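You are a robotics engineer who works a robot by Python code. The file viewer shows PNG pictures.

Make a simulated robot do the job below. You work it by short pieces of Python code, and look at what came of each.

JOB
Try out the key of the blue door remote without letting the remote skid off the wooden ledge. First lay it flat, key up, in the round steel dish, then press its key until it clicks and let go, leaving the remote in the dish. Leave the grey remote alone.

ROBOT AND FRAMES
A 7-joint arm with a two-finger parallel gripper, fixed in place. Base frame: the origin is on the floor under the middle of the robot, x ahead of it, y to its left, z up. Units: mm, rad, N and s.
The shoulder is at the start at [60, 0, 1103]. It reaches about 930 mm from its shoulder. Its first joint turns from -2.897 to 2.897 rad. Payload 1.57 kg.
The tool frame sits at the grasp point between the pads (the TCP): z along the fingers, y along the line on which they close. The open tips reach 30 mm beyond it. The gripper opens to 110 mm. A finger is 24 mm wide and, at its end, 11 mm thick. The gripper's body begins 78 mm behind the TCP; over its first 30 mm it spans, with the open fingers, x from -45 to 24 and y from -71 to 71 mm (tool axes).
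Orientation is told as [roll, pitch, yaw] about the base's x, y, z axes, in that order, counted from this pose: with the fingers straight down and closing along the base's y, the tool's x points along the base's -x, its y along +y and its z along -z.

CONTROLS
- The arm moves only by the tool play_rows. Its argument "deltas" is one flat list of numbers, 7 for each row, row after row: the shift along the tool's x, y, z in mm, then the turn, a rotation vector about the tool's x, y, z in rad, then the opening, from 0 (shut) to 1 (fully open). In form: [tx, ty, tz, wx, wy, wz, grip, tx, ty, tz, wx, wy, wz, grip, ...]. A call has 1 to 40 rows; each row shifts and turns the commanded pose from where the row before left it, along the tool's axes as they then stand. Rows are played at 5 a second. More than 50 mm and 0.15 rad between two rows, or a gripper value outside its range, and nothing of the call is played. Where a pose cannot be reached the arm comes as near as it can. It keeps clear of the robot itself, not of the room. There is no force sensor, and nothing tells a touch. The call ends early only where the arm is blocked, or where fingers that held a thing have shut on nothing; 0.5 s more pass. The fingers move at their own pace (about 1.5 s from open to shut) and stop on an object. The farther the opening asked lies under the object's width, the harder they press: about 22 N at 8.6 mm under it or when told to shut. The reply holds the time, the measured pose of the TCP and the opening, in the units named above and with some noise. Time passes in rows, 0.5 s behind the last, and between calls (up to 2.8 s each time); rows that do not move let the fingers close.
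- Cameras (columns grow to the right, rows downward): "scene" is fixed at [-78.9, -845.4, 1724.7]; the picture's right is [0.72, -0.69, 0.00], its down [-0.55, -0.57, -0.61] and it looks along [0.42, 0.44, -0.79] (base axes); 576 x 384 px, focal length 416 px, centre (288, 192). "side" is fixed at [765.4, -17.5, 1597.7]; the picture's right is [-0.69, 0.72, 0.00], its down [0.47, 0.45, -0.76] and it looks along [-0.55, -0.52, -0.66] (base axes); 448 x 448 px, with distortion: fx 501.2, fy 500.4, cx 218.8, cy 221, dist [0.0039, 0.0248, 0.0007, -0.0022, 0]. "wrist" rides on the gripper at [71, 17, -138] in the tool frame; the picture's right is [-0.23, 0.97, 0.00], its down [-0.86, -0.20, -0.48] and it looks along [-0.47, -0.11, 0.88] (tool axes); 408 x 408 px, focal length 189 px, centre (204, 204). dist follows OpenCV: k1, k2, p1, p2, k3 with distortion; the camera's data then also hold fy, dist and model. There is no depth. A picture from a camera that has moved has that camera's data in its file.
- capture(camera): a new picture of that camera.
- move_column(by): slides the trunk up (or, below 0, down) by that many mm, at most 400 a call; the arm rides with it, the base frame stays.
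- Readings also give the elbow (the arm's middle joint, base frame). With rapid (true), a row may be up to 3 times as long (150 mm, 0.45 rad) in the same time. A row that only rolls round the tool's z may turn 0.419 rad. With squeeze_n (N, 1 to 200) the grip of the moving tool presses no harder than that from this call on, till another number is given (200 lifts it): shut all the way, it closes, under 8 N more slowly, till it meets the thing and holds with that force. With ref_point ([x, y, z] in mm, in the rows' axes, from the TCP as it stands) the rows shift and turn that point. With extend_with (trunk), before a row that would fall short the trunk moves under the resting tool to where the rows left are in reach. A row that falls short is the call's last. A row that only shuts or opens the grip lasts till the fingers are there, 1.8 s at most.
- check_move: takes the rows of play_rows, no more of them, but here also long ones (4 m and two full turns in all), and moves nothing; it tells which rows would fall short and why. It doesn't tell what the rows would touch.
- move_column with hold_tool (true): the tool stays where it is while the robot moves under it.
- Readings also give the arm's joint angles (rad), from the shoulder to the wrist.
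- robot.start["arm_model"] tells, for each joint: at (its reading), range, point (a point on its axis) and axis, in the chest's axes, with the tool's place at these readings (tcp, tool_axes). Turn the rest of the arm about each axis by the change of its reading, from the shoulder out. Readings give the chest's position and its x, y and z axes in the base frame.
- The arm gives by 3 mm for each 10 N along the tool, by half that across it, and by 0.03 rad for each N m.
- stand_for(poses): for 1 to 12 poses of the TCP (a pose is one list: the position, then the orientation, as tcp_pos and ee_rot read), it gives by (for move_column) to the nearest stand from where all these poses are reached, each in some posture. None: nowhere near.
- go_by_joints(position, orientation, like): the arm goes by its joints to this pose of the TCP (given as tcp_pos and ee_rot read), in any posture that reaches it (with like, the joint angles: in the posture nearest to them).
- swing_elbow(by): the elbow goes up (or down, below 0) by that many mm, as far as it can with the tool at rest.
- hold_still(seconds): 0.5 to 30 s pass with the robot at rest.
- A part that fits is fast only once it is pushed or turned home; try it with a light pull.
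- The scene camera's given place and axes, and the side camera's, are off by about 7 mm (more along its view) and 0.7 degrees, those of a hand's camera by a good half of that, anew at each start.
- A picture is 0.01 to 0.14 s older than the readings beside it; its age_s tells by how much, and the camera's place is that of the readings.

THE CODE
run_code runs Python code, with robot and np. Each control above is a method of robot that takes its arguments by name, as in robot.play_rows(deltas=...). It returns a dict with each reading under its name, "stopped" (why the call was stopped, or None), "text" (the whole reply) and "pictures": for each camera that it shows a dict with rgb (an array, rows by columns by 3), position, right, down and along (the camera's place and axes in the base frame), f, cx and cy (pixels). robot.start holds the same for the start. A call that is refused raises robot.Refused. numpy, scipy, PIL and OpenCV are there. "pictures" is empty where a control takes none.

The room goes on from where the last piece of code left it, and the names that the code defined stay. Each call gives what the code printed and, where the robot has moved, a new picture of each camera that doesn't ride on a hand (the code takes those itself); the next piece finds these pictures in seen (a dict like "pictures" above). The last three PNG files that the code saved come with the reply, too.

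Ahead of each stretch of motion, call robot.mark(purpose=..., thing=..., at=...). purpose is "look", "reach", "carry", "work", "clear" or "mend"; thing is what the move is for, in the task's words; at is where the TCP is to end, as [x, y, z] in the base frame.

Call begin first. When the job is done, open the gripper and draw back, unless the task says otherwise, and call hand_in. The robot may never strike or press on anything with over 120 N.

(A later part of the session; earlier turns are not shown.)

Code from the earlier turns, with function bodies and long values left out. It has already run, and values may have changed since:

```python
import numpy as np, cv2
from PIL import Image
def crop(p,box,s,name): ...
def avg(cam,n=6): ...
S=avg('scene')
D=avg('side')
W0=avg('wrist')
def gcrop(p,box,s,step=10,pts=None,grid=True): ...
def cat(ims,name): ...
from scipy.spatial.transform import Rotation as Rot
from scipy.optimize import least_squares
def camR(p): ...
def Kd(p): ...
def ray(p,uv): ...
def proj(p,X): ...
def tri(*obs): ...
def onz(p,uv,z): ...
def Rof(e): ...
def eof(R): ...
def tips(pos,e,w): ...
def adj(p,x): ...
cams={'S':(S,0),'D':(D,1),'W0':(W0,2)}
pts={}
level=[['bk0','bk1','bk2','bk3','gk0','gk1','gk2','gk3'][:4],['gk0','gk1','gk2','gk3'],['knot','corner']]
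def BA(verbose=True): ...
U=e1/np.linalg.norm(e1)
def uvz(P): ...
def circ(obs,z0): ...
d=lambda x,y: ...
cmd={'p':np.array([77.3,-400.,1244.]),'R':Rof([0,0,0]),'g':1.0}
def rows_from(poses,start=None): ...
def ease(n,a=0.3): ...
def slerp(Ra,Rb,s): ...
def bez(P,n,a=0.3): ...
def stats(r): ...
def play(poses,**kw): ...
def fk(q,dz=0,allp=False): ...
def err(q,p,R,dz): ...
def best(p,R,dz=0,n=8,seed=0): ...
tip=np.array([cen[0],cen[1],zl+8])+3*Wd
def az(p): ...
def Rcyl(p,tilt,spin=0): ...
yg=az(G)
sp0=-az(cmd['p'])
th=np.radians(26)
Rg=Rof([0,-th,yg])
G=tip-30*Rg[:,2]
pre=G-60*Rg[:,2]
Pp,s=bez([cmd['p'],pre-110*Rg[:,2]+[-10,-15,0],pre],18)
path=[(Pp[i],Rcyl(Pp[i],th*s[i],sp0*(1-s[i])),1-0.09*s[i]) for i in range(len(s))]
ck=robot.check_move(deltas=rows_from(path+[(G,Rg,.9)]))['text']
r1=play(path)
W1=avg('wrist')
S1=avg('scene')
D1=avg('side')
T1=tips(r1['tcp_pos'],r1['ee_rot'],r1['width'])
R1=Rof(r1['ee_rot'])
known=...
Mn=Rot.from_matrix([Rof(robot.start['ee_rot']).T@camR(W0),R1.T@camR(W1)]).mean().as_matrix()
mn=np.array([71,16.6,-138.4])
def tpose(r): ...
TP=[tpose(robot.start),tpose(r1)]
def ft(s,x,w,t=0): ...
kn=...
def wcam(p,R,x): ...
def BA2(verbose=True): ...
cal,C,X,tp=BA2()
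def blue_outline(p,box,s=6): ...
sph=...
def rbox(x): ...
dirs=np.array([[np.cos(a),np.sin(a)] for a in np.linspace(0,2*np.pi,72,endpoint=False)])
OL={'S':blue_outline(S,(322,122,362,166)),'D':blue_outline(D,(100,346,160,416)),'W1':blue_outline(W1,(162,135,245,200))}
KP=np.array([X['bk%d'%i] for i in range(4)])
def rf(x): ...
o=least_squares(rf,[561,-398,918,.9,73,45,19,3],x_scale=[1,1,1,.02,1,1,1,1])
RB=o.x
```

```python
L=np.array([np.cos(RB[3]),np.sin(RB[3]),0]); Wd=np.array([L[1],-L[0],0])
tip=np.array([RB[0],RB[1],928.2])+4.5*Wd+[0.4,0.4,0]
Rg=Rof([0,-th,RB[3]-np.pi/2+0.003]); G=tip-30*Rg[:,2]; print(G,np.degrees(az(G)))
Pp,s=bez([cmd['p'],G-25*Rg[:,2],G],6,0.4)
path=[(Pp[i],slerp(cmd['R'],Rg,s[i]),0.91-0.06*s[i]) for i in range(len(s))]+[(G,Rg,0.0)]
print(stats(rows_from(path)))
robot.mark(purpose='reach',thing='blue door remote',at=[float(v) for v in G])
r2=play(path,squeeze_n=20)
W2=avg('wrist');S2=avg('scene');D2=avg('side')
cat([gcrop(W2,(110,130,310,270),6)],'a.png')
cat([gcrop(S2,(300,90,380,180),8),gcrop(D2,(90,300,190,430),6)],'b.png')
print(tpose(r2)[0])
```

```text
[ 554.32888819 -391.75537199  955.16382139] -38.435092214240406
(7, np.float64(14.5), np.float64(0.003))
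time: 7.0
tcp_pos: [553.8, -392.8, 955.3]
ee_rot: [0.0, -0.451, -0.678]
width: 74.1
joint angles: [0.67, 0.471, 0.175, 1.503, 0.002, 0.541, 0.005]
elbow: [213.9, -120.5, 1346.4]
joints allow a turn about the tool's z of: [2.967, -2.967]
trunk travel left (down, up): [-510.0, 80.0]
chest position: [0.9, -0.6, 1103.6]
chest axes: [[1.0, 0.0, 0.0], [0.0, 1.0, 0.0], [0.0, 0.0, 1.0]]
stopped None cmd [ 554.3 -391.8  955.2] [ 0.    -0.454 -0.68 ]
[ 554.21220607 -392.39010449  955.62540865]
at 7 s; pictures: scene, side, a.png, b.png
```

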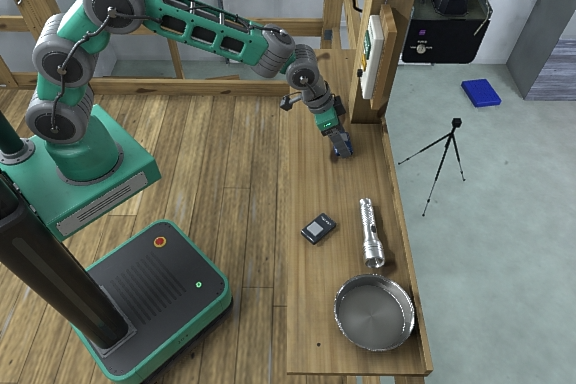

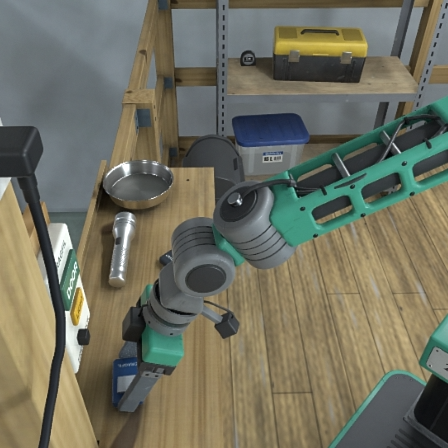

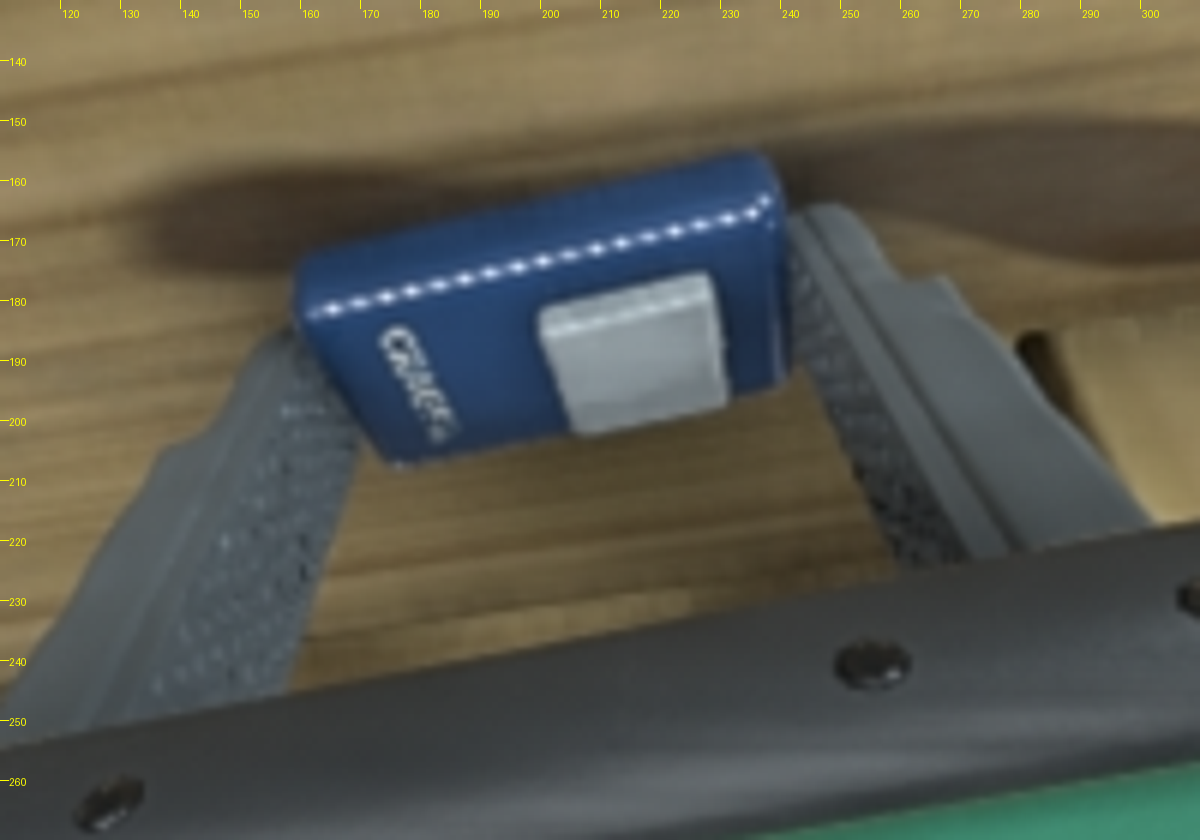

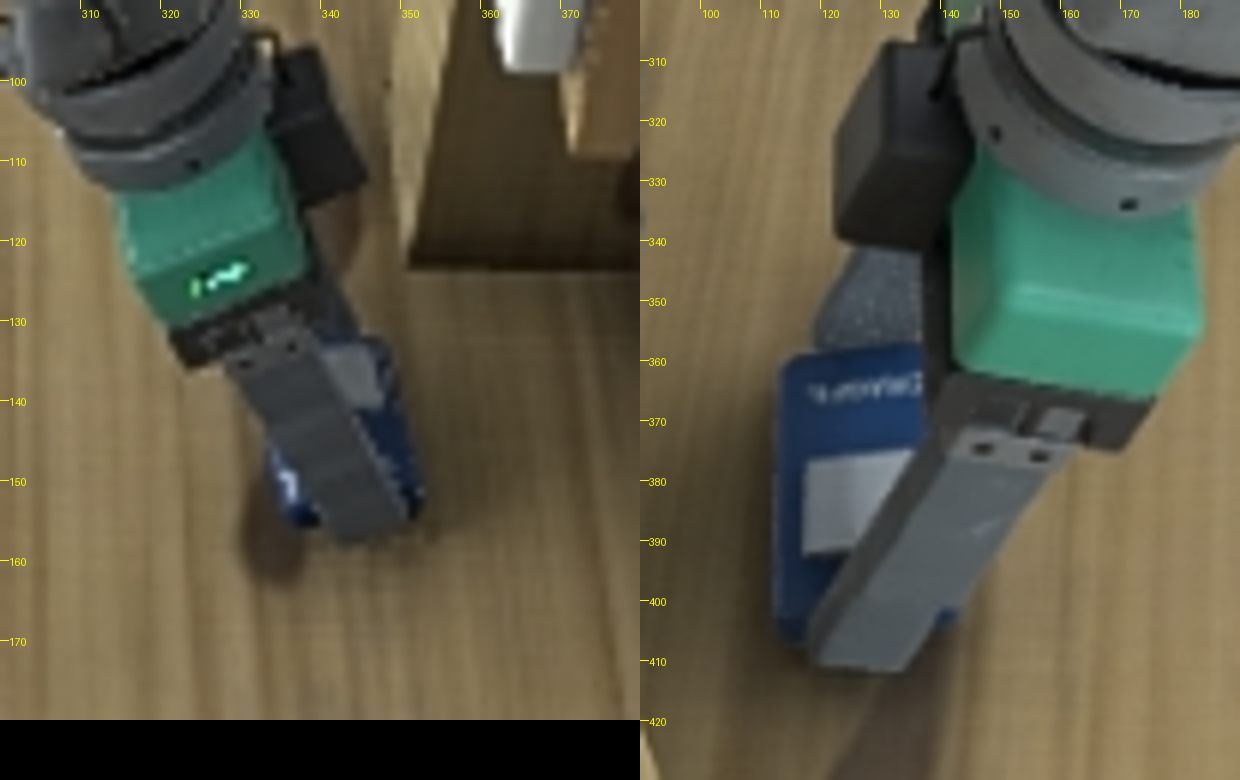

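```python
s_=lambda x,y:('S',(325+x/7,265+y/7)); d_=lambda x,y:('D',(95+(x-700)/8,145+y/8))
rimobs=[s_(320,64),s_(62,305),s_(385,603),s_(628,370),s_(520,138),s_(135,138),s_(150,510),s_(555,530),d_(763,305),d_(1329,262),d_(1080,120),d_(1010,451),d_(880,160),d_(1260,160),d_(1230,405),d_(850,420)]
flobs=[s_(290,141),s_(95,320),s_(560,390),s_(505,250),s_(420,175),s_(165,190),s_(490,550),d_(1090,229),d_(900,280),d_(1230,265),d_(845,332),d_(985,240),d_(1280,312)]
rim=circ([(C[c],uv) for c,uv in rimobs],955); fl=circ([(C[c],uv) for c,uv in flobs],925); print(rim,fl)
dish=np.array([rim[0][0],rim[0][1],923.])
Rd=Rcyl(dish,th); rad=np.array([np.cos(az(dish)),np.sin(az(dish)),0])
Pd=dish+[0,0,8.2]+6*rad-30*Rd[:,2]; preD=Pd+[0,0,52]-8*rad
Q,s=bez([G,G-125*Rg[:,2]+[0,0,15],np.array([430,-560,1050.]),preD+[10,20,70],preD],20)
sp=Rot.from_matrix(Rcyl(G,th).T@Rg).as_rotvec()
path=[(Q[i],Rcyl(Q[i],th)@Rot.from_rotvec(sp*(1-s[i])).as_matrix(),0.0) for i in range(len(s))]
print(stats(rows_from(path)))
for p,R,g in path: print(uvz(p),end=' ')
ck=robot.check_move(deltas=rows_from(path+[(Pd,Rd,0)]))['text']; print(ck); assert 'every row' in ck
assert all(p[2]>1025 for p,R,g in path if -290<p@U<0)
robot.mark(purpose='carry',thing='blue door remote',at=[float(v) for v in Pd])
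r3=play(path)
W3=avg('wrist');S3=avg('scene');D3=avg('side')
cat([gcrop(W3,(110,90,310,260),6)],'a.png')
TP.append(tpose(r2));TP.append(tpose(r3))
T3=tips(TP[3][0],eof(TP[3][1]),r3['width'])
cat([gcrop(S3,(325,245,425,360),7,pts=proj(C['S'],T3)),gcrop(D3,(95,115,185,225),8,pts=proj(C['D'],T3))],'b.png')
```

```text
(array([ 250.8, -744.2,  959.6,   75.6]), np.float64(0.99)) (array([ 251. , -744.2,  929.3,   64.3]), np.float64(0.79))
(20, np.float64(33.3), np.float64(0.051))
[109.5 668.2 959.2] [107.8 663.5 970.9] [101.4 657.6 989.1] [  85.8  653.1 1009.7] [  60.5  652.5 1026.9] [  29.8  654.7 1038.8] [  -2.3  658.4 1046.6] [ -35.   662.4 1051.7] [ -67.8  666.6 1055. ] [-100.8  670.5 1057. ] [-133.9  674.1 1058. ] [-167.   677.4 1057.9] [-200.2  680.1 1056.9] [-233.3  682.4 1054.6] [-266.   684.1 1050.7] [-296.1  685.2 1044.6] [-320.9  686.  1035.8] [-337.6  686.7 1024.5] [-345.   687.5 1014.2] [-346.5  687.9 1010.2] every row is in reach
time: 11.4
tcp_pos: [247.4, -730.2, 1009.2]
ee_rot: [0.004, -0.457, -1.321]
width: 74.1
joint angles: [1.321, 0.955, -0.016, 0.805, -0.007, 0.941, 0.005]
elbow: [130.0, -265.9, 1257.1]
joints allow a turn about the tool's z of: [2.967, -2.967]
trunk travel left (down, up): [-510.0, 80.0]
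chest position: [0.9, -0.8, 1103.6]
chest axes: [[1.0, 0.0, 0.0], [0.0, 1.0, 0.0002], [0.0, -0.0002, 1.0]]
stopped None cmd [ 247.  -729.5 1010.2] [ 0.    -0.454 -1.32 ]
at 11 s; pictures: scene, side, a.png, b.png
```

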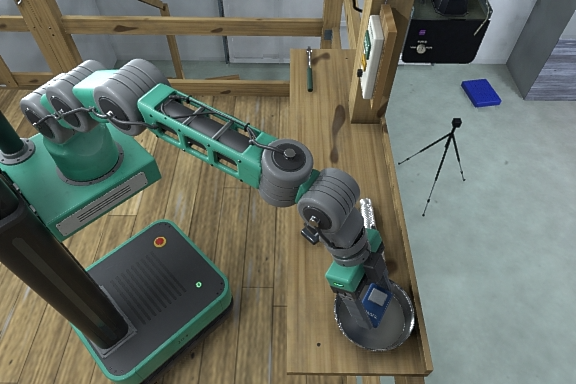

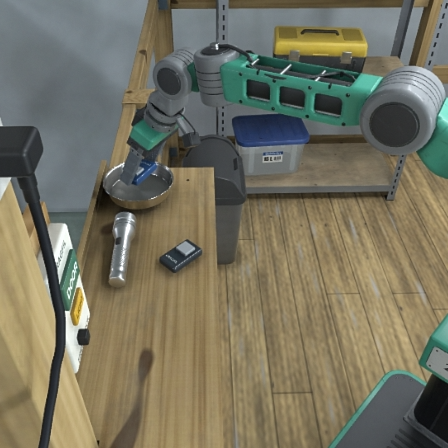

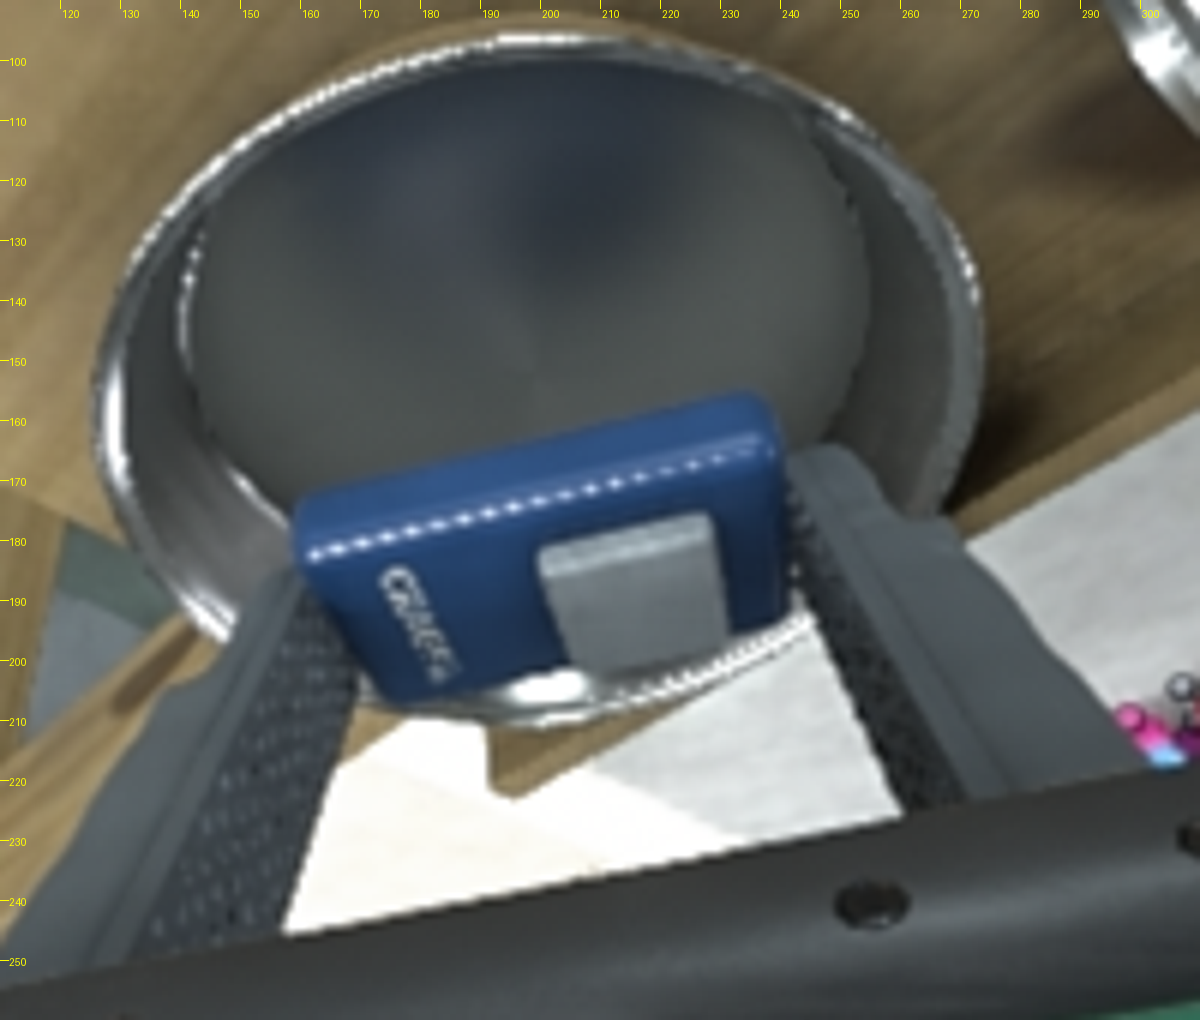

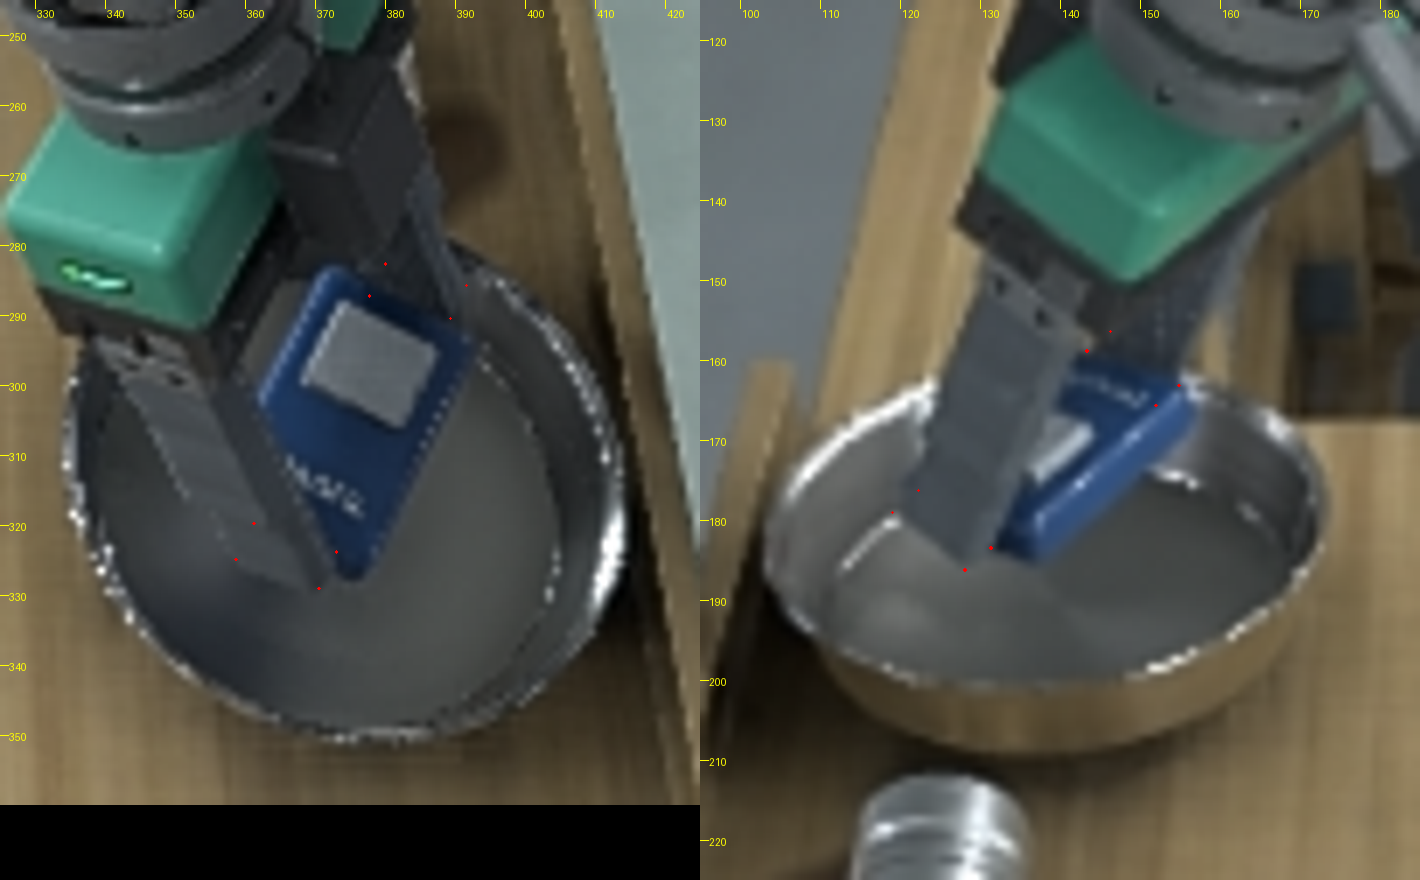

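```python
def enh(p,box,s,lo,hi,pts=None):
    q=dict(p); g=np.asarray(p['rgb'],float).mean(2); g=np.clip((g-lo)/(hi-lo),0,1)*255; q['rgb']=np.dstack([g]*3); return gcrop(q,box,s,pts=pts)
for i,uv in enumerate([(228.9,179.6),(231.6,197.7),(206,202.7),(200.1,186)]): 
    pts['bk%d'%i]=pts['bk%d'%i][:3]
hk=[(373.9,287.7),(387.4,294.6),(382,305.9),(368,299.2)]
for i,uv in enumerate([(228.9,179.6),(231.6,197.7),(206,202.7),(200.1,186)]): pts['hk%d'%i]=[('S',hk[i]),('W3',uv)]
kn+= [('W3',3,ft(1,12,74.1),(241.5,166)),('D',3,ft(1,12,74.1,8),(128.6,185.7)),('D',3,ft(1,-12,74.1,8),(119.7,178.5)),('S',3,ft(-1,-12,74.1,8),(371,328.3))]
cal,C,X,tp=BA2()
w_=lambda x,y:('W3',(110+x/6,90+y/6))
rw=[w_(540,30),w_(90,400),w_(985,350),w_(540,728),w_(800,637),w_(190,625),w_(230,140),w_(850,108),w_(950,500)]
fw=[w_(189,320),w_(870,290),w_(205,420),w_(245,482),w_(830,155),w_(845,395),w_(203,240)]
print('rim',circ([(C[c],uv) for c,uv in rimobs+rw],955),circ([(C[c],uv) for c,uv in rimobs],955))
print('floor',circ([(C[c],uv) for c,uv in flobs+fw],925),circ([(C[c],uv) for c,uv in flobs],925))
fl=circ([(C[c],uv) for c,uv in flobs+fw],925)[0]
ax=[[fl[0],fl[1],z] for z in (920,925,930)]
S3=avg('scene',12);W3=avg('wrist',16)
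cat([enh(S,(355,300,387,332),14,70,105,proj(C['S'],ax)),enh(D,(124,174,156,206),14,65,125,proj(C['D'],ax)),enh(W3,(182,128,214,160),14,60,95,proj(C['W3'],ax))],'a.png')
a=np.linspace(0,2*np.pi,60)
ring=lambda r,z:np.c_[fl[0]+r*np.cos(a),fl[1]+r*np.sin(a),0*a+z]
cat([gcrop(D,(95,145,185,225),12,pts=proj(C['D'],np.r_[ring(fl[3],fl[2]),ring(62,919.5)]))],'b.png')
cat([gcrop(W3,(0,0,408,290),3,step=20,pts=proj(C['W3'],[X['knot'],X['corner']]+[X['gk%d'%i] for i in range(4)]))],'c.png')
```

```text
cost 26.98521842054265
[[-0.0975 -5.0775  4.3251 -0.0125  0.0096  0.0074]
 [-2.3457 -0.5984  1.7732  0.0014  0.0057  0.0018]
 [ 0.2665  0.1982 -0.6511 -0.0021  0.0008  0.003 ]
 [ 0.238  -0.547  -0.4499 -0.0007 -0.0004 -0.0007]
 [-0.3557  0.5964  0.5964  0.0002 -0.0002  0.0006]
 [-0.      0.     -0.      0.     -0.     -0.    ]
 [-0.0811 -0.0853 -0.205  -0.0001 -0.0001 -0.    ]]
bk0 [ 566.  -370.2  942.2] [1.  0.9 1.1] [('S', (0.2, -0.1)), ('D', (-0.3, -0.4)), ('W1', (0.1, -0.4))]
bk1 [ 586.8 -386.8  942.1] [1.  1.  1.1] [('S', (-0.3, 0.0)), ('D', (0.1, -0.1)), ('W1', (0.1, 0.3))]
bk2 [ 570.5 -407.1  942.2] [0.9 1.  1.1] [('S', (-0.0, 0.3)), ('D', (0.2, 0.1)), ('W1', (0.1, 0.3))]
bk3 [ 549.9 -390.3  942.3] [0.9 1.  1.1] [('S', (0.4, -0.1)), ('D', (-0.2, -0.1)), ('W1', (-0.0, -0.5))]
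gk0 [ 327.  -518.8  940.8] [0.9 0.9 0.9] [('S', (-0.0, 0.1)), ('D', (-0.0, 0.1)), ('W0', (0.0, -0.1))]
gk1 [ 326.2 -546.7  940.8] [0.9 0.9 0.9] [('S', (0.1, 0.2)), ('D', (-0.3, -0.1)), ('W0', (0.6, -0.5))]
gk2 [ 299.4 -546.7  940.7] [0.9 0.9 0.9] [('S', (-0.2, 0.1)), ('D', (0.1, -0.1)), ('W0', (0.0, 0.5))]
gk3 [ 301.  -519.2  940.7] [0.9 0.9 0.9] [('S', (-0.2, -0.1)), ('D', (0.2, 0.0)), ('W0', (-0.4, 0.7))]
knot [ 141.3 -707.4  919. ] [1.  1.1 1.4] [('S', (0.2, -0.2)), ('D', (0.1, 0.2)), ('W0', (-0.2, -0.4))]
corner [  62.7 -700.8  919. ] [1.1 1.2 1.4] [('S', (-0.1, -0.0)), ('D', (-0.2, -0.1))]
knob [ 615.4 -377.3 1118.2] [1.1 1.2 1.2] [('S', (-0.2, 0.0)), ('D', (-0.1, -0.0))]
hk0 [ 270.6 -721.1  996.2] [0.8 1.1 1.2] [('S', (0.0, -0.0)), ('W3', (-0.0, -0.0))]
hk1 [ 277.4 -747.   995.9] [0.9 1.1 1.1] [('S', (-0.1, 0.1)), ('W3', (0.1, 0.0))]
hk2 [ 253.  -753.4  995.4] [0.8 1.1 1.1] [('S', (-0.2, 0.2)), ('W3', (0.1, 0.0))]
hk3 [ 246.1 -727.7  995.7] [0.8 1.1 1.2] [('S', (0.4, -0.3)), ('W3', (-0.2, -0.1))]
[('W0', (0.5, 0.2)), ('W0', (0.1, -0.1)), ('W0', (0.1, 0.6)), ('W0', (0.2, -0.1)), ('D', (0.1, -0.0)), ('D', (0.4, -0.1)), ('D', (-0.5, -0.3)), ('S', (0.1, -0.6)), ('S', (-0.6, 0.1)), ('D', (-0.0, 0.8)), ('D', (0.4, 0.6)), ('S', (0.1, 0.4)), ('S', (0.4, -0.0)), ('S', (-0.3, -0.1)), ('W1', (0.4, 0.4)), ('W1', (0.0, -0.4)), ('W1', (-0.1, -0.2)), ('W1', (-0.2, 0.3)), ('W3', (-1.9, 0.1)), ('D', (0.4, -0.1)), ('D', (0.2, -0.1)), ('S', (0.2, -0.2))]
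rim (array([ 251.2, -744. ,  960.3,   75.5]), np.float64(1.01)) (array([ 251. , -743.9,  960.2,   75.6]), np.float64(1.02))
floor (array([ 251.8, -743.8,  930.6,   63.6]), np.float64(0.88)) (array([ 251.2, -743.9,  929.9,   64.3]), np.float64(0.83))
at 11 s; pictures: a.png, b.png, c.png
```

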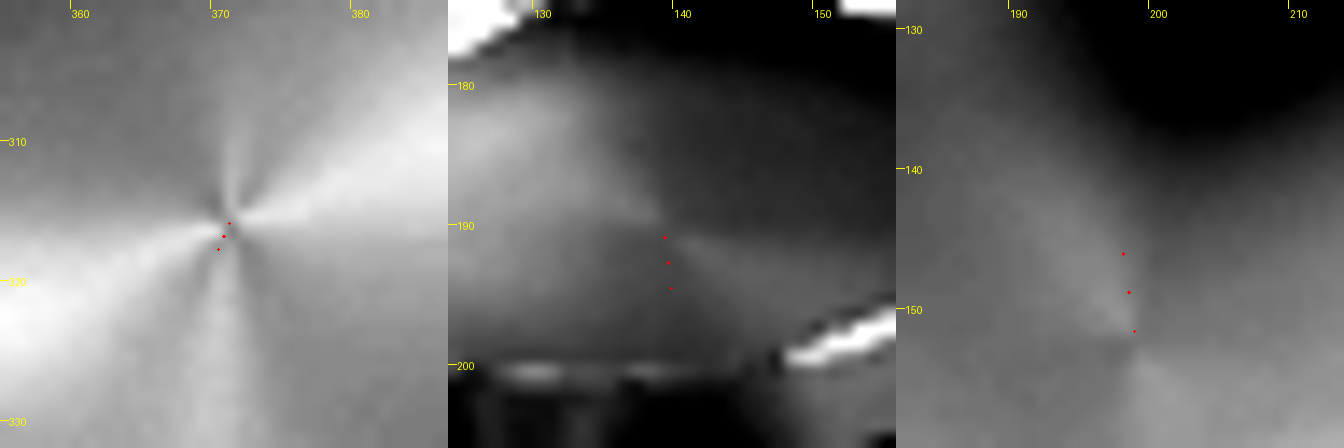

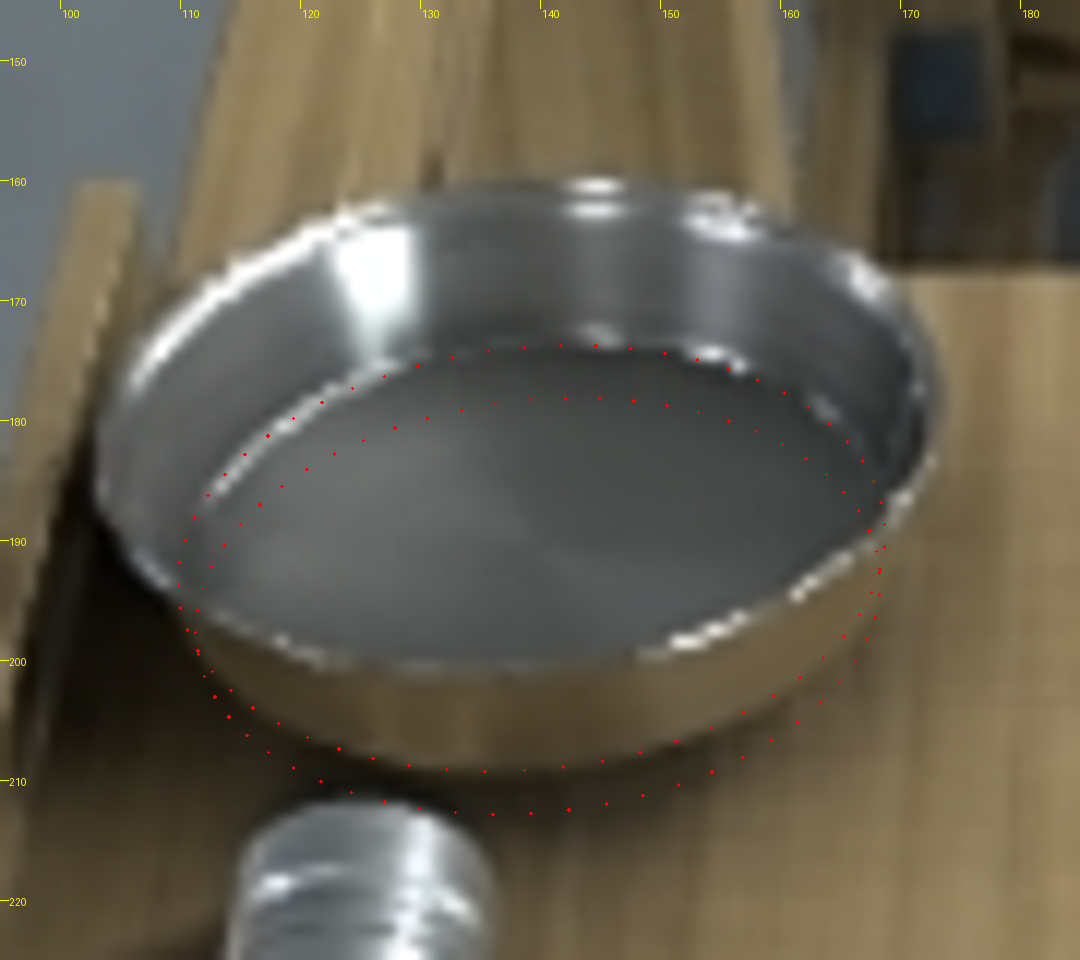

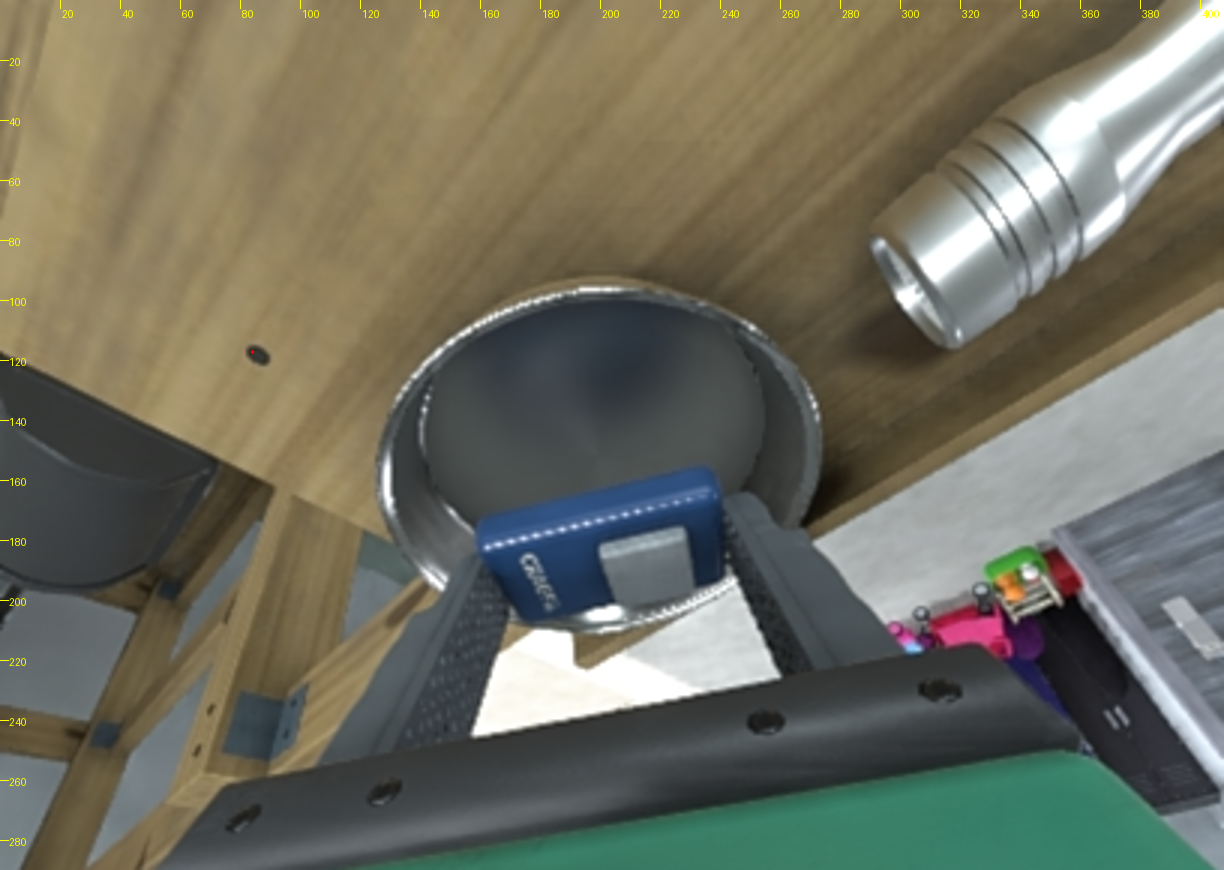

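```python
pts['knot']=pts['knot'][:3]+[('W3',(86.0,118.3))]
pts['dish']=[('S',(371.4,315.8)),('D',(139.6,190.4)),('W3',(199.0,152.2))]
for i,uv in enumerate([(228.9,179.6),(231.6,197.7),(206,202.7),(200.1,186)]): pts['rk%d'%i]=[]
for i in range(4): del pts['rk%d'%i]
kn=[k for k in kn if not(k[0]=='W3')]
cal,C,X,tp=BA2(False)
for n in ['knot','corner','dish','bk0','bk2','gk0','hk0','hk2']: print(n,X[n].round(1))
print([t[0].round(1) for t in tp])
KP=np.array([X['bk%d'%i] for i in range(4)])
o=least_squares(rf,RB,x_scale=[1,1,1,.02,1,1,1,1]); print(o.x.round(1))
# ledge height near the remote from the ends of the dark grain mark
print(tri((C['S'],(340.2,104.7)),(C['W1'],(324.5,149.5))), tri((C['S'],(334.3,163.5)),(C['D'],(147.5,348.5)),(C['W1'],(148.7,156.3))))
hkc=np.mean([X['hk%d'%i] for i in range(4)],0); print('key in tool',tp[3][1].T@(hkc-tp[3][0]),hkc-tp[3][0], KP.mean(0)-tp[2][0])
```

```text
knot [ 141.9 -708.1  918.7]
corner [  63.  -701.   918.7]
dish [ 251.7 -743.8  930.9]
bk0 [ 566.  -370.2  942.1]
bk2 [ 570.6 -407.1  942.1]
gk0 [ 327.1 -518.9  940.7]
hk0 [ 270.8 -721.2  996.1]
hk2 [ 253.  -753.5  995.5]
[array([  77.6, -400.5, 1243.7]), array([ 530.2, -370.5, 1008.4]), array([ 554.2, -392.4,  955.6]), array([ 247.7, -730. , 1010.2])]
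[ 560.4 -397.6  920.8    0.9   75.2   45.7   16.2    6.1]
(array([ 680.8, -287.2,  917.7]), [array([-0.1,  0.5]), array([1. , 0.7])]) (array([ 501.1, -425. ,  919.9]), [array([-0.1,  0. ]), array([0.1, 0.5]), array([-0.4,  0.7])])
key in tool [-3.24481488 11.86672229 17.69798944] [ 14.19945391  -7.41694847 -14.41981747] [ 14.14439881   3.74656171 -13.53592437]
at 11 s; pictures: none, as the robot has not moved
```

```python
dish=np.array([251.3,-743.7,930.9]); Rd=cmd['R'].copy()
Pd=dish+5.5*rad-30*Rd[:,2]-1.0*Rd[:,1]; Pd[2]=966.6
Q,s=bez([cmd['p'],Pd+[0,0,18],Pd],6,0.45)
path=[(q,Rd,0.0) for q in Q]
ck=robot.check_move(deltas=rows_from(path))['text']; print(ck,Pd); assert 'every row' in ck
robot.mark(purpose='carry',thing='blue door remote',at=[float(v) for v in Pd])
r4=play(path)
W4=avg('wrist');S4=avg('scene');D4=avg('side')
cat([gcrop(W4,(100,100,310,260),6)],'a.png')
cat([gcrop(S4,(325,245,425,360),7),gcrop(D4,(95,115,185,225),8)],'b.png')
print(tpose(r4)[0])
def shift(a,b,box):
    A=cv2.cvtColor(a['rgb'],cv2.COLOR_RGB2GRAY).astype(np.float32);Bm=cv2.cvtColor(b['rgb'],cv2.COLOR_RGB2GRAY).astype(np.float32)
    t=A[box[1]:box[3],box[0]:box[2]]; M=np.array([[1,0,box[0]],[0,1,box[1]]],np.float32)
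    c,M=cv2.findTransformECC(t,Bm,M,cv2.MOTION_TRANSLATION,(3,100,1e-5),None,1); return round(c,3),(M[:,2]-box[:2]).round(2)
print('remote in hand',shift(W3,W4,(168,174,232,196)))
```

```text
every row is in reach [ 248.43457169 -736.53556155  966.6       ]
time: 12.8
tcp_pos: [246.8, -737.4, 968.9]
ee_rot: [0.003, -0.458, -1.319]
width: 74.1
joint angles: [1.321, 1.007, 0.009, 0.794, -0.005, 0.876, 0.002]
elbow: [131.4, -275.6, 1237.6]
joints allow a turn about the tool's z of: [2.967, -2.967]
trunk travel left (down, up): [-510.0, 80.0]
chest position: [0.8, -0.5, 1103.7]
chest axes: [[1.0, 0.0, 0.0001], [0.0, 1.0, -0.0001], [-0.0001, 0.0001, 1.0]]
stopped None cmd [ 248.4 -736.5  966.6] [ 0.    -0.454 -1.32 ]
[ 248.09041515 -736.62505298  968.74802858]
remote in hand (0.944, array([0.11, 0.3 ]))
at 13 s; pictures: scene, side, a.png, b.png
```

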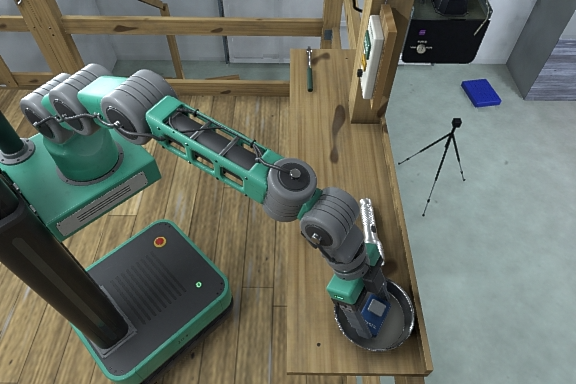

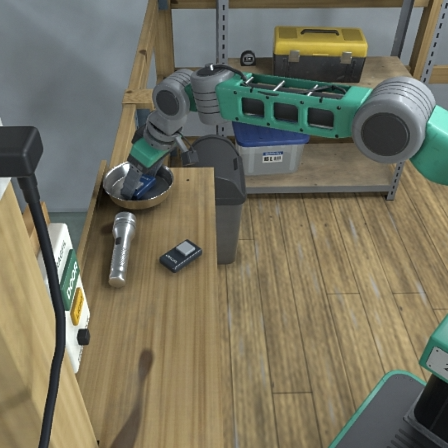

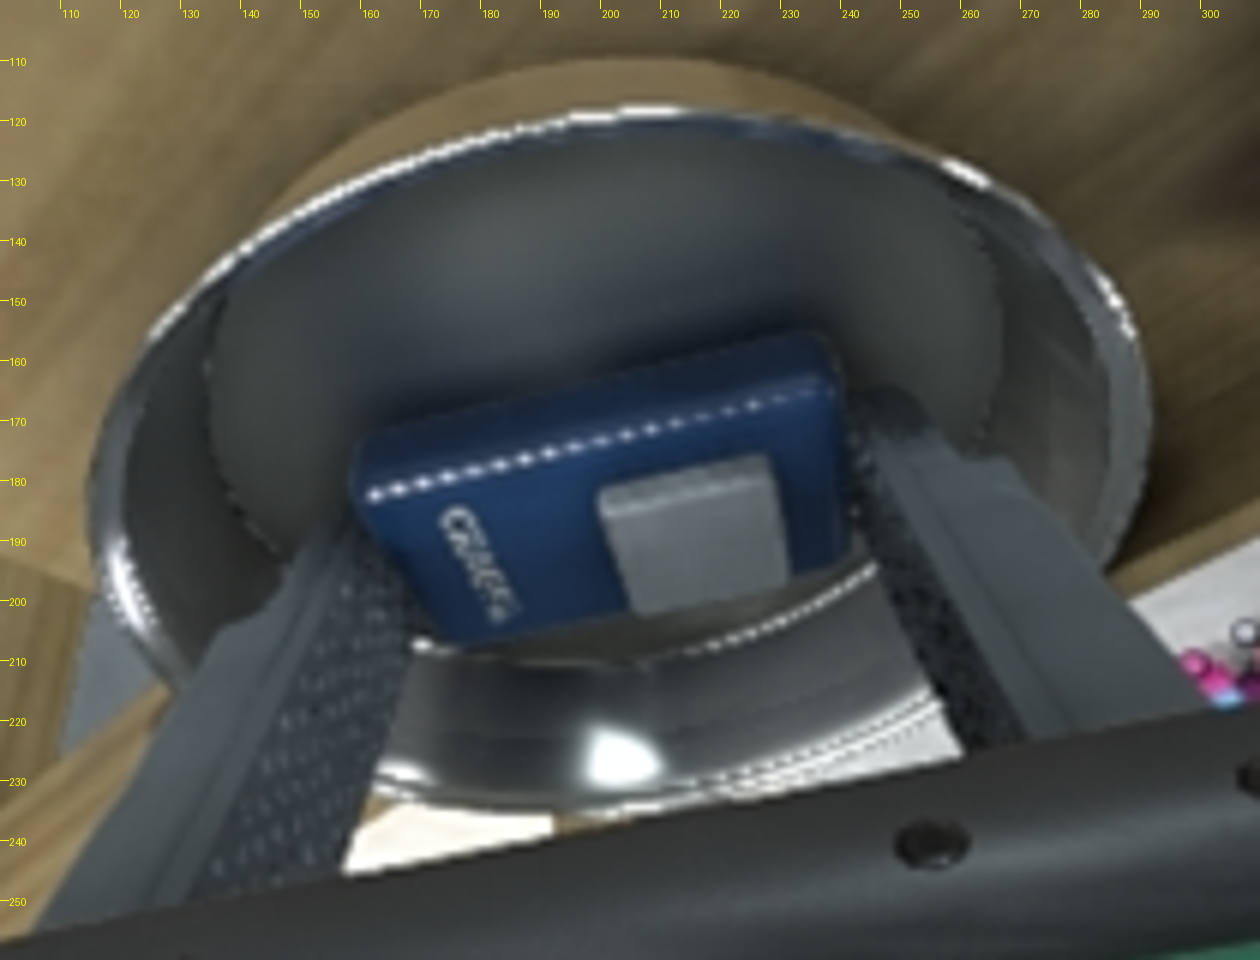

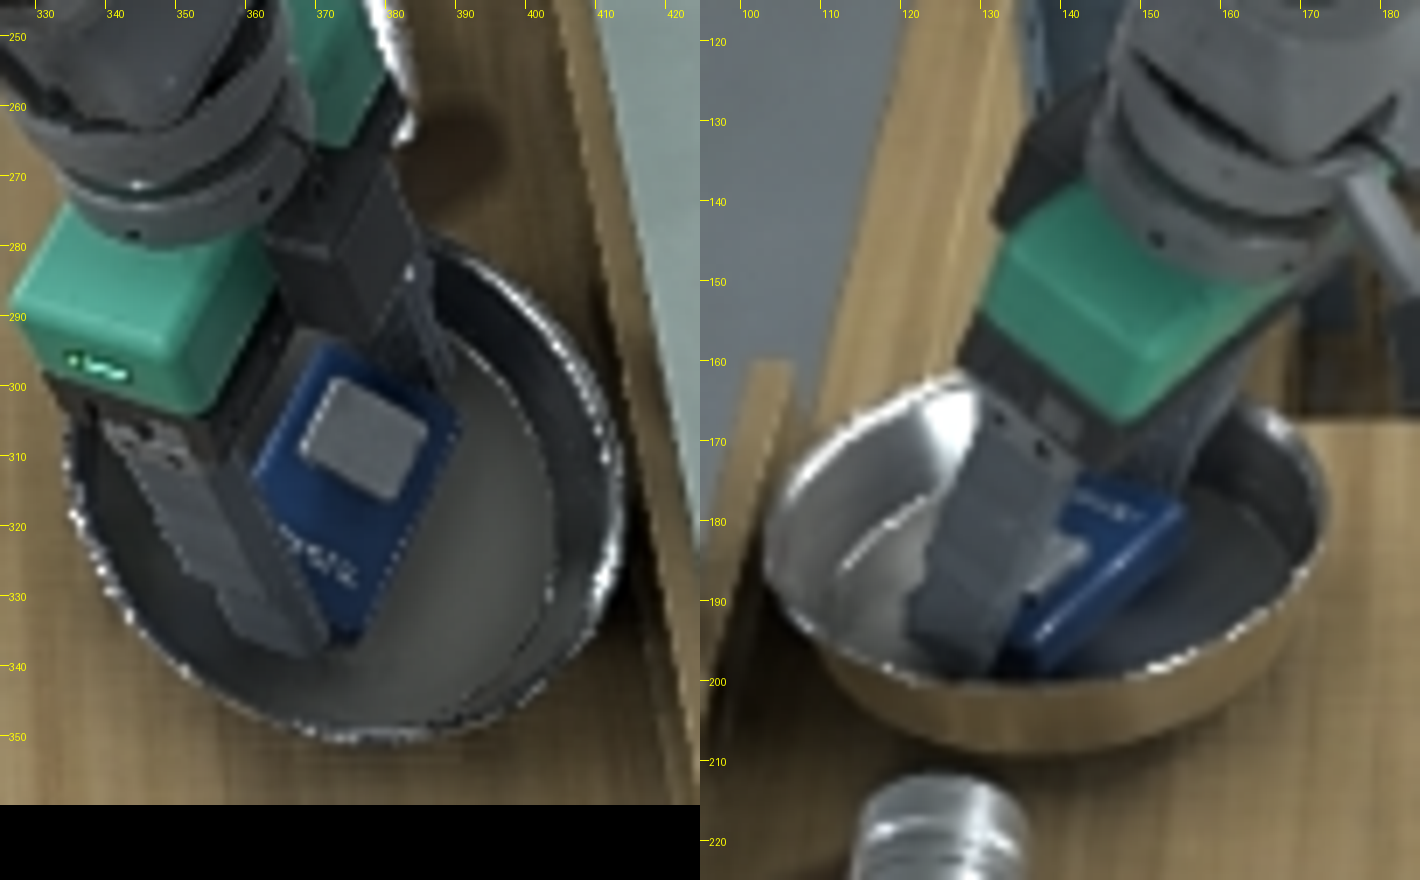

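```python
p4=tpose(r4)[0]
key=p4+np.array([14.2,-7.4,-13.8]); edge=np.array([12,0,30.])
Kc=key-Rd@edge; hov=Kc+[0,0,10]; up=np.array([Pd[0],Pd[1],hov[2]+1])
Rk=Rcyl(Kc,th); print(key,Kc)
path=[(Pd,Rd,0.79)]
for f,gp in zip([.15,.48,.82],[.79,.79,.79]): path.append((Pd+(up-Pd)*f,Rd,gp))
for f,gp in zip([.12,.42,.72,.92,1],[.7,.5,.3,.12,0]): path.append((up+(hov-up)*f,slerp(Rd,Rk,f),gp))
path.append((hov,Rk,0))
ck=robot.check_move(deltas=rows_from(path+[(Kc-[0,0,8],Rk,0)]))['text']; print(ck); assert 'every row' in ck
robot.mark(purpose='clear',thing='blue door remote',at=[float(v) for v in Pd])
r5=play(path[:1])
assert r5['width']>82
robot.mark(purpose='reach',thing='key of the blue door remote',at=[float(v) for v in hov])
r6=play(path[1:])
W6=avg('wrist',10);S6=avg('scene',10);D6=avg('side',10)
TP.append(tpose(r6)); print(TP[-1][0])
T6=tips(TP[4][0],eof(TP[4][1]),0)
cw=wcam(*TP[4],cal[2])
cat([gcrop(W6,(150,125,250,215),11,pts=proj(cw,np.r_[T6,[key]]))],'a.png')
cat([gcrop(S6,(345,275,405,345),11,pts=proj(C['S'],np.r_[T6,[key]])),gcrop(D6,(110,150,170,215),12,pts=proj(C['D'],np.r_[T6,[key]]))],'b.png')
```

```text
[ 262.29041515 -744.02505298  954.94802858] [ 261.70400498 -741.73328202  987.17230373]
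every row is in reach
time: 13.8
tcp_pos: [249.0, -736.7, 966.6]
ee_rot: [0.003, -0.458, -1.319]
width: 87.1
joint angles: [1.321, 1.007, 0.01, 0.794, -0.005, 0.873, 0.0]
elbow: [132.0, -278.5, 1238.2]
joints allow a turn about the tool's z of: [2.967, -2.967]
trunk travel left (down, up): [-510.0, 80.0]
chest position: [0.9, -0.8, 1103.6]
chest axes: [[1.0, 0.0, 0.0], [0.0, 1.0, 0.0002], [0.0, -0.0002, 1.0]]
stopped None cmd [ 248.4 -736.5  966.6] [ 0.    -0.454 -1.32 ]
time: 15.9
tcp_pos: [262.7, -741.4, 995.8]
ee_rot: [0.003, -0.457, -1.308]
width: 0.0
joint angles: [1.304, 1.066, -0.044, 0.686, 0.0, 0.977, 0.003]
elbow: [136.4, -279.4, 1227.6]
joints allow a turn about the tool's z of: [2.967, -2.967]
trunk travel left (down, up): [-510.0, 80.0]
chest position: [0.9, -0.8, 1103.6]
chest axes: [[1.0, 0.0, 0.0], [0.0, 1.0, 0.0002], [0.0, -0.0002, 1.0]]
stopped None cmd [ 261.7 -741.7  997.2] [ 0.    -0.454 -1.306]
[ 262.85271455 -741.25269292  996.66618148]
at 16 s; pictures: scene, side, a.png, b.png
```

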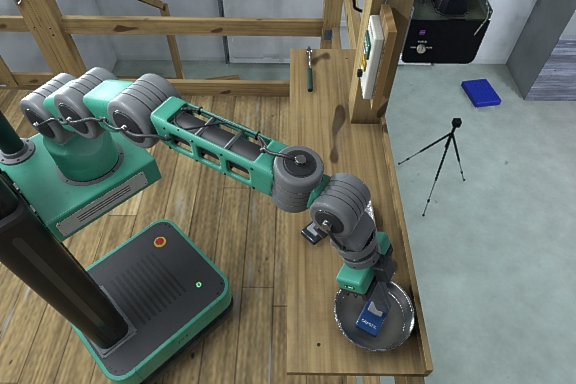

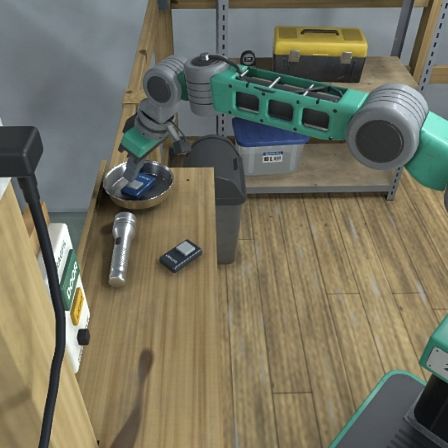

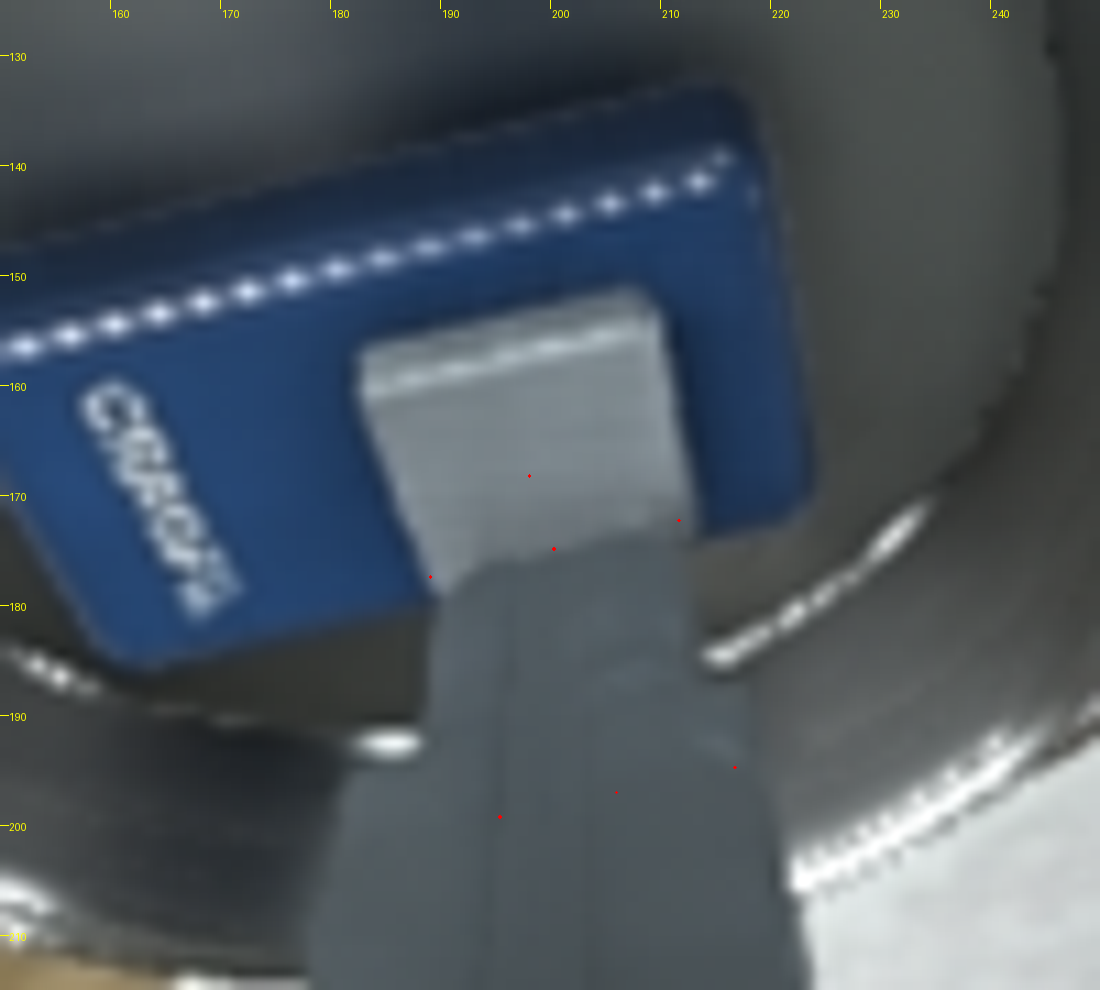

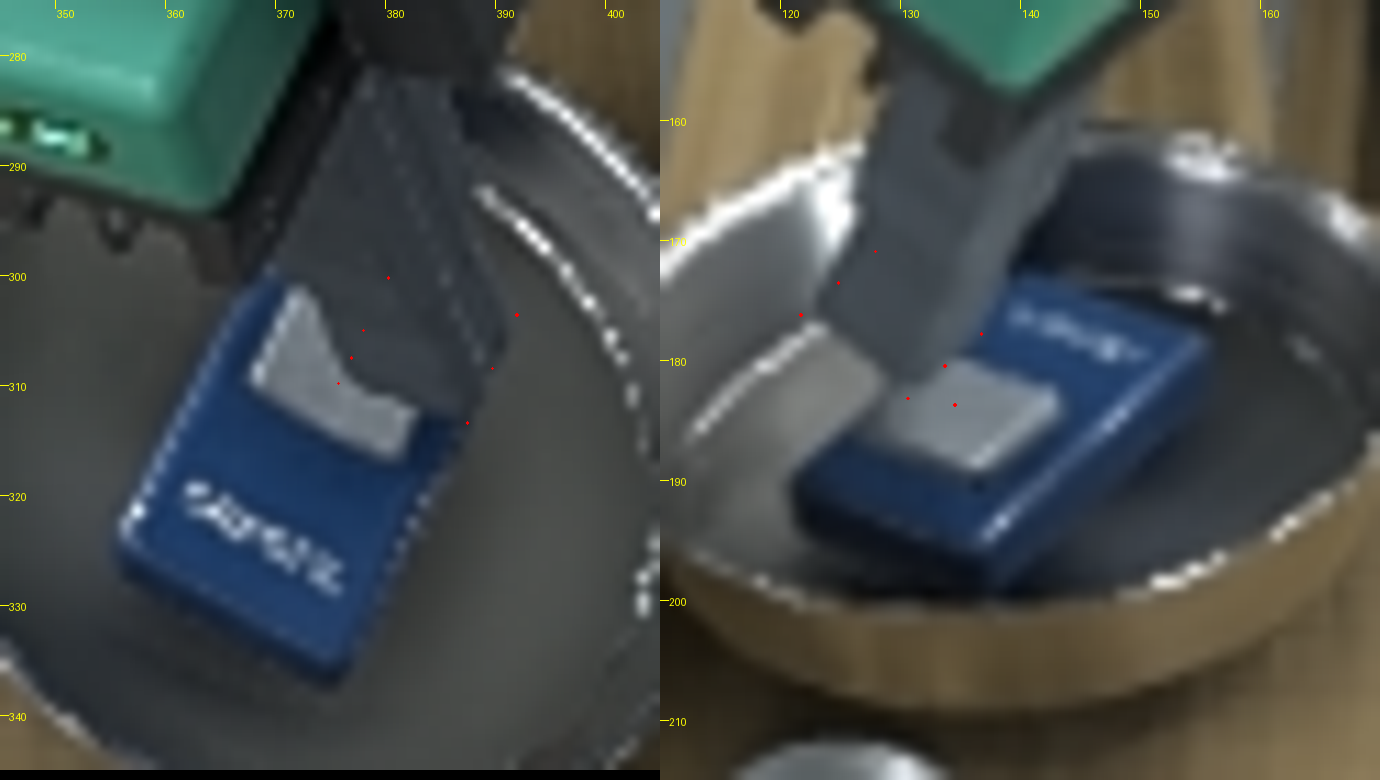

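```python
end=Kc+[-0.5,0,-7.0]+0.9*rad
a0=cmd['p'].copy(); k0=Kc+[-0.5,0,0]
path=[(a0+(k0-a0)*f,Rk,0) for f in (.25,.65,.98)]+[(k0+(end-k0)*f,Rk,0) for f in (.33,.63,.87,1)]
robot.mark(purpose='work',thing='key of the blue door remote',at=[float(v) for v in end])
r7=play(path)
W7=avg('wrist',10);S7=avg('scene',10);D7=avg('side',10)
t7=tpose(r7); print(t7[0], fk(np.array(r7['joint angles']))[0])
cat([gcrop(W6,(140,125,235,205),8),gcrop(W7,(140,130,235,210),8)],'a.png')
cat([gcrop(D6,(110,155,170,215),12),gcrop(D7,(110,155,170,215),12)],'b.png')
cat([gcrop(S6,(330,270,420,355),8),gcrop(S7,(330,270,420,355),8)],'c.png')
print('text shift',shift(S6,S7,(356,318,378,337)),shift(D6,D7,(143,174,158,186)),'dish',shift(D6,D7,(140,194,175,212)))
```

```text
time: 17.4
tcp_pos: [261.3, -741.4, 984.1]
ee_rot: [0.001, -0.461, -1.306]
width: 0.0
joint angles: [1.307, 1.066, -0.03, 0.7, -0.002, 0.944, 0.002]
elbow: [137.5, -278.0, 1226.9]
joints allow a turn about the tool's z of: [2.967, -2.967]
trunk travel left (down, up): [-510.0, 80.0]
chest position: [0.7, -0.1, 1103.7]
chest axes: [[1.0, 0.0, 0.0002], [0.0, 1.0, -0.0005], [-0.0002, 0.0005, 1.0]]
stopped None cmd [ 261.4 -742.6  980.2] [ 0.    -0.454 -1.306]
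[ 261.41362794 -742.09529501  984.86216177] [ 261.52725588 -742.79059001  985.52432355]
text shift (0.85, array([0.4 , 0.38])) (0.907, array([-0.05, -0.12])) dish (0.999, array([ 0.  , -0.03]))
at 17 s; pictures: scene, side, a.png, b.png, c.png
```

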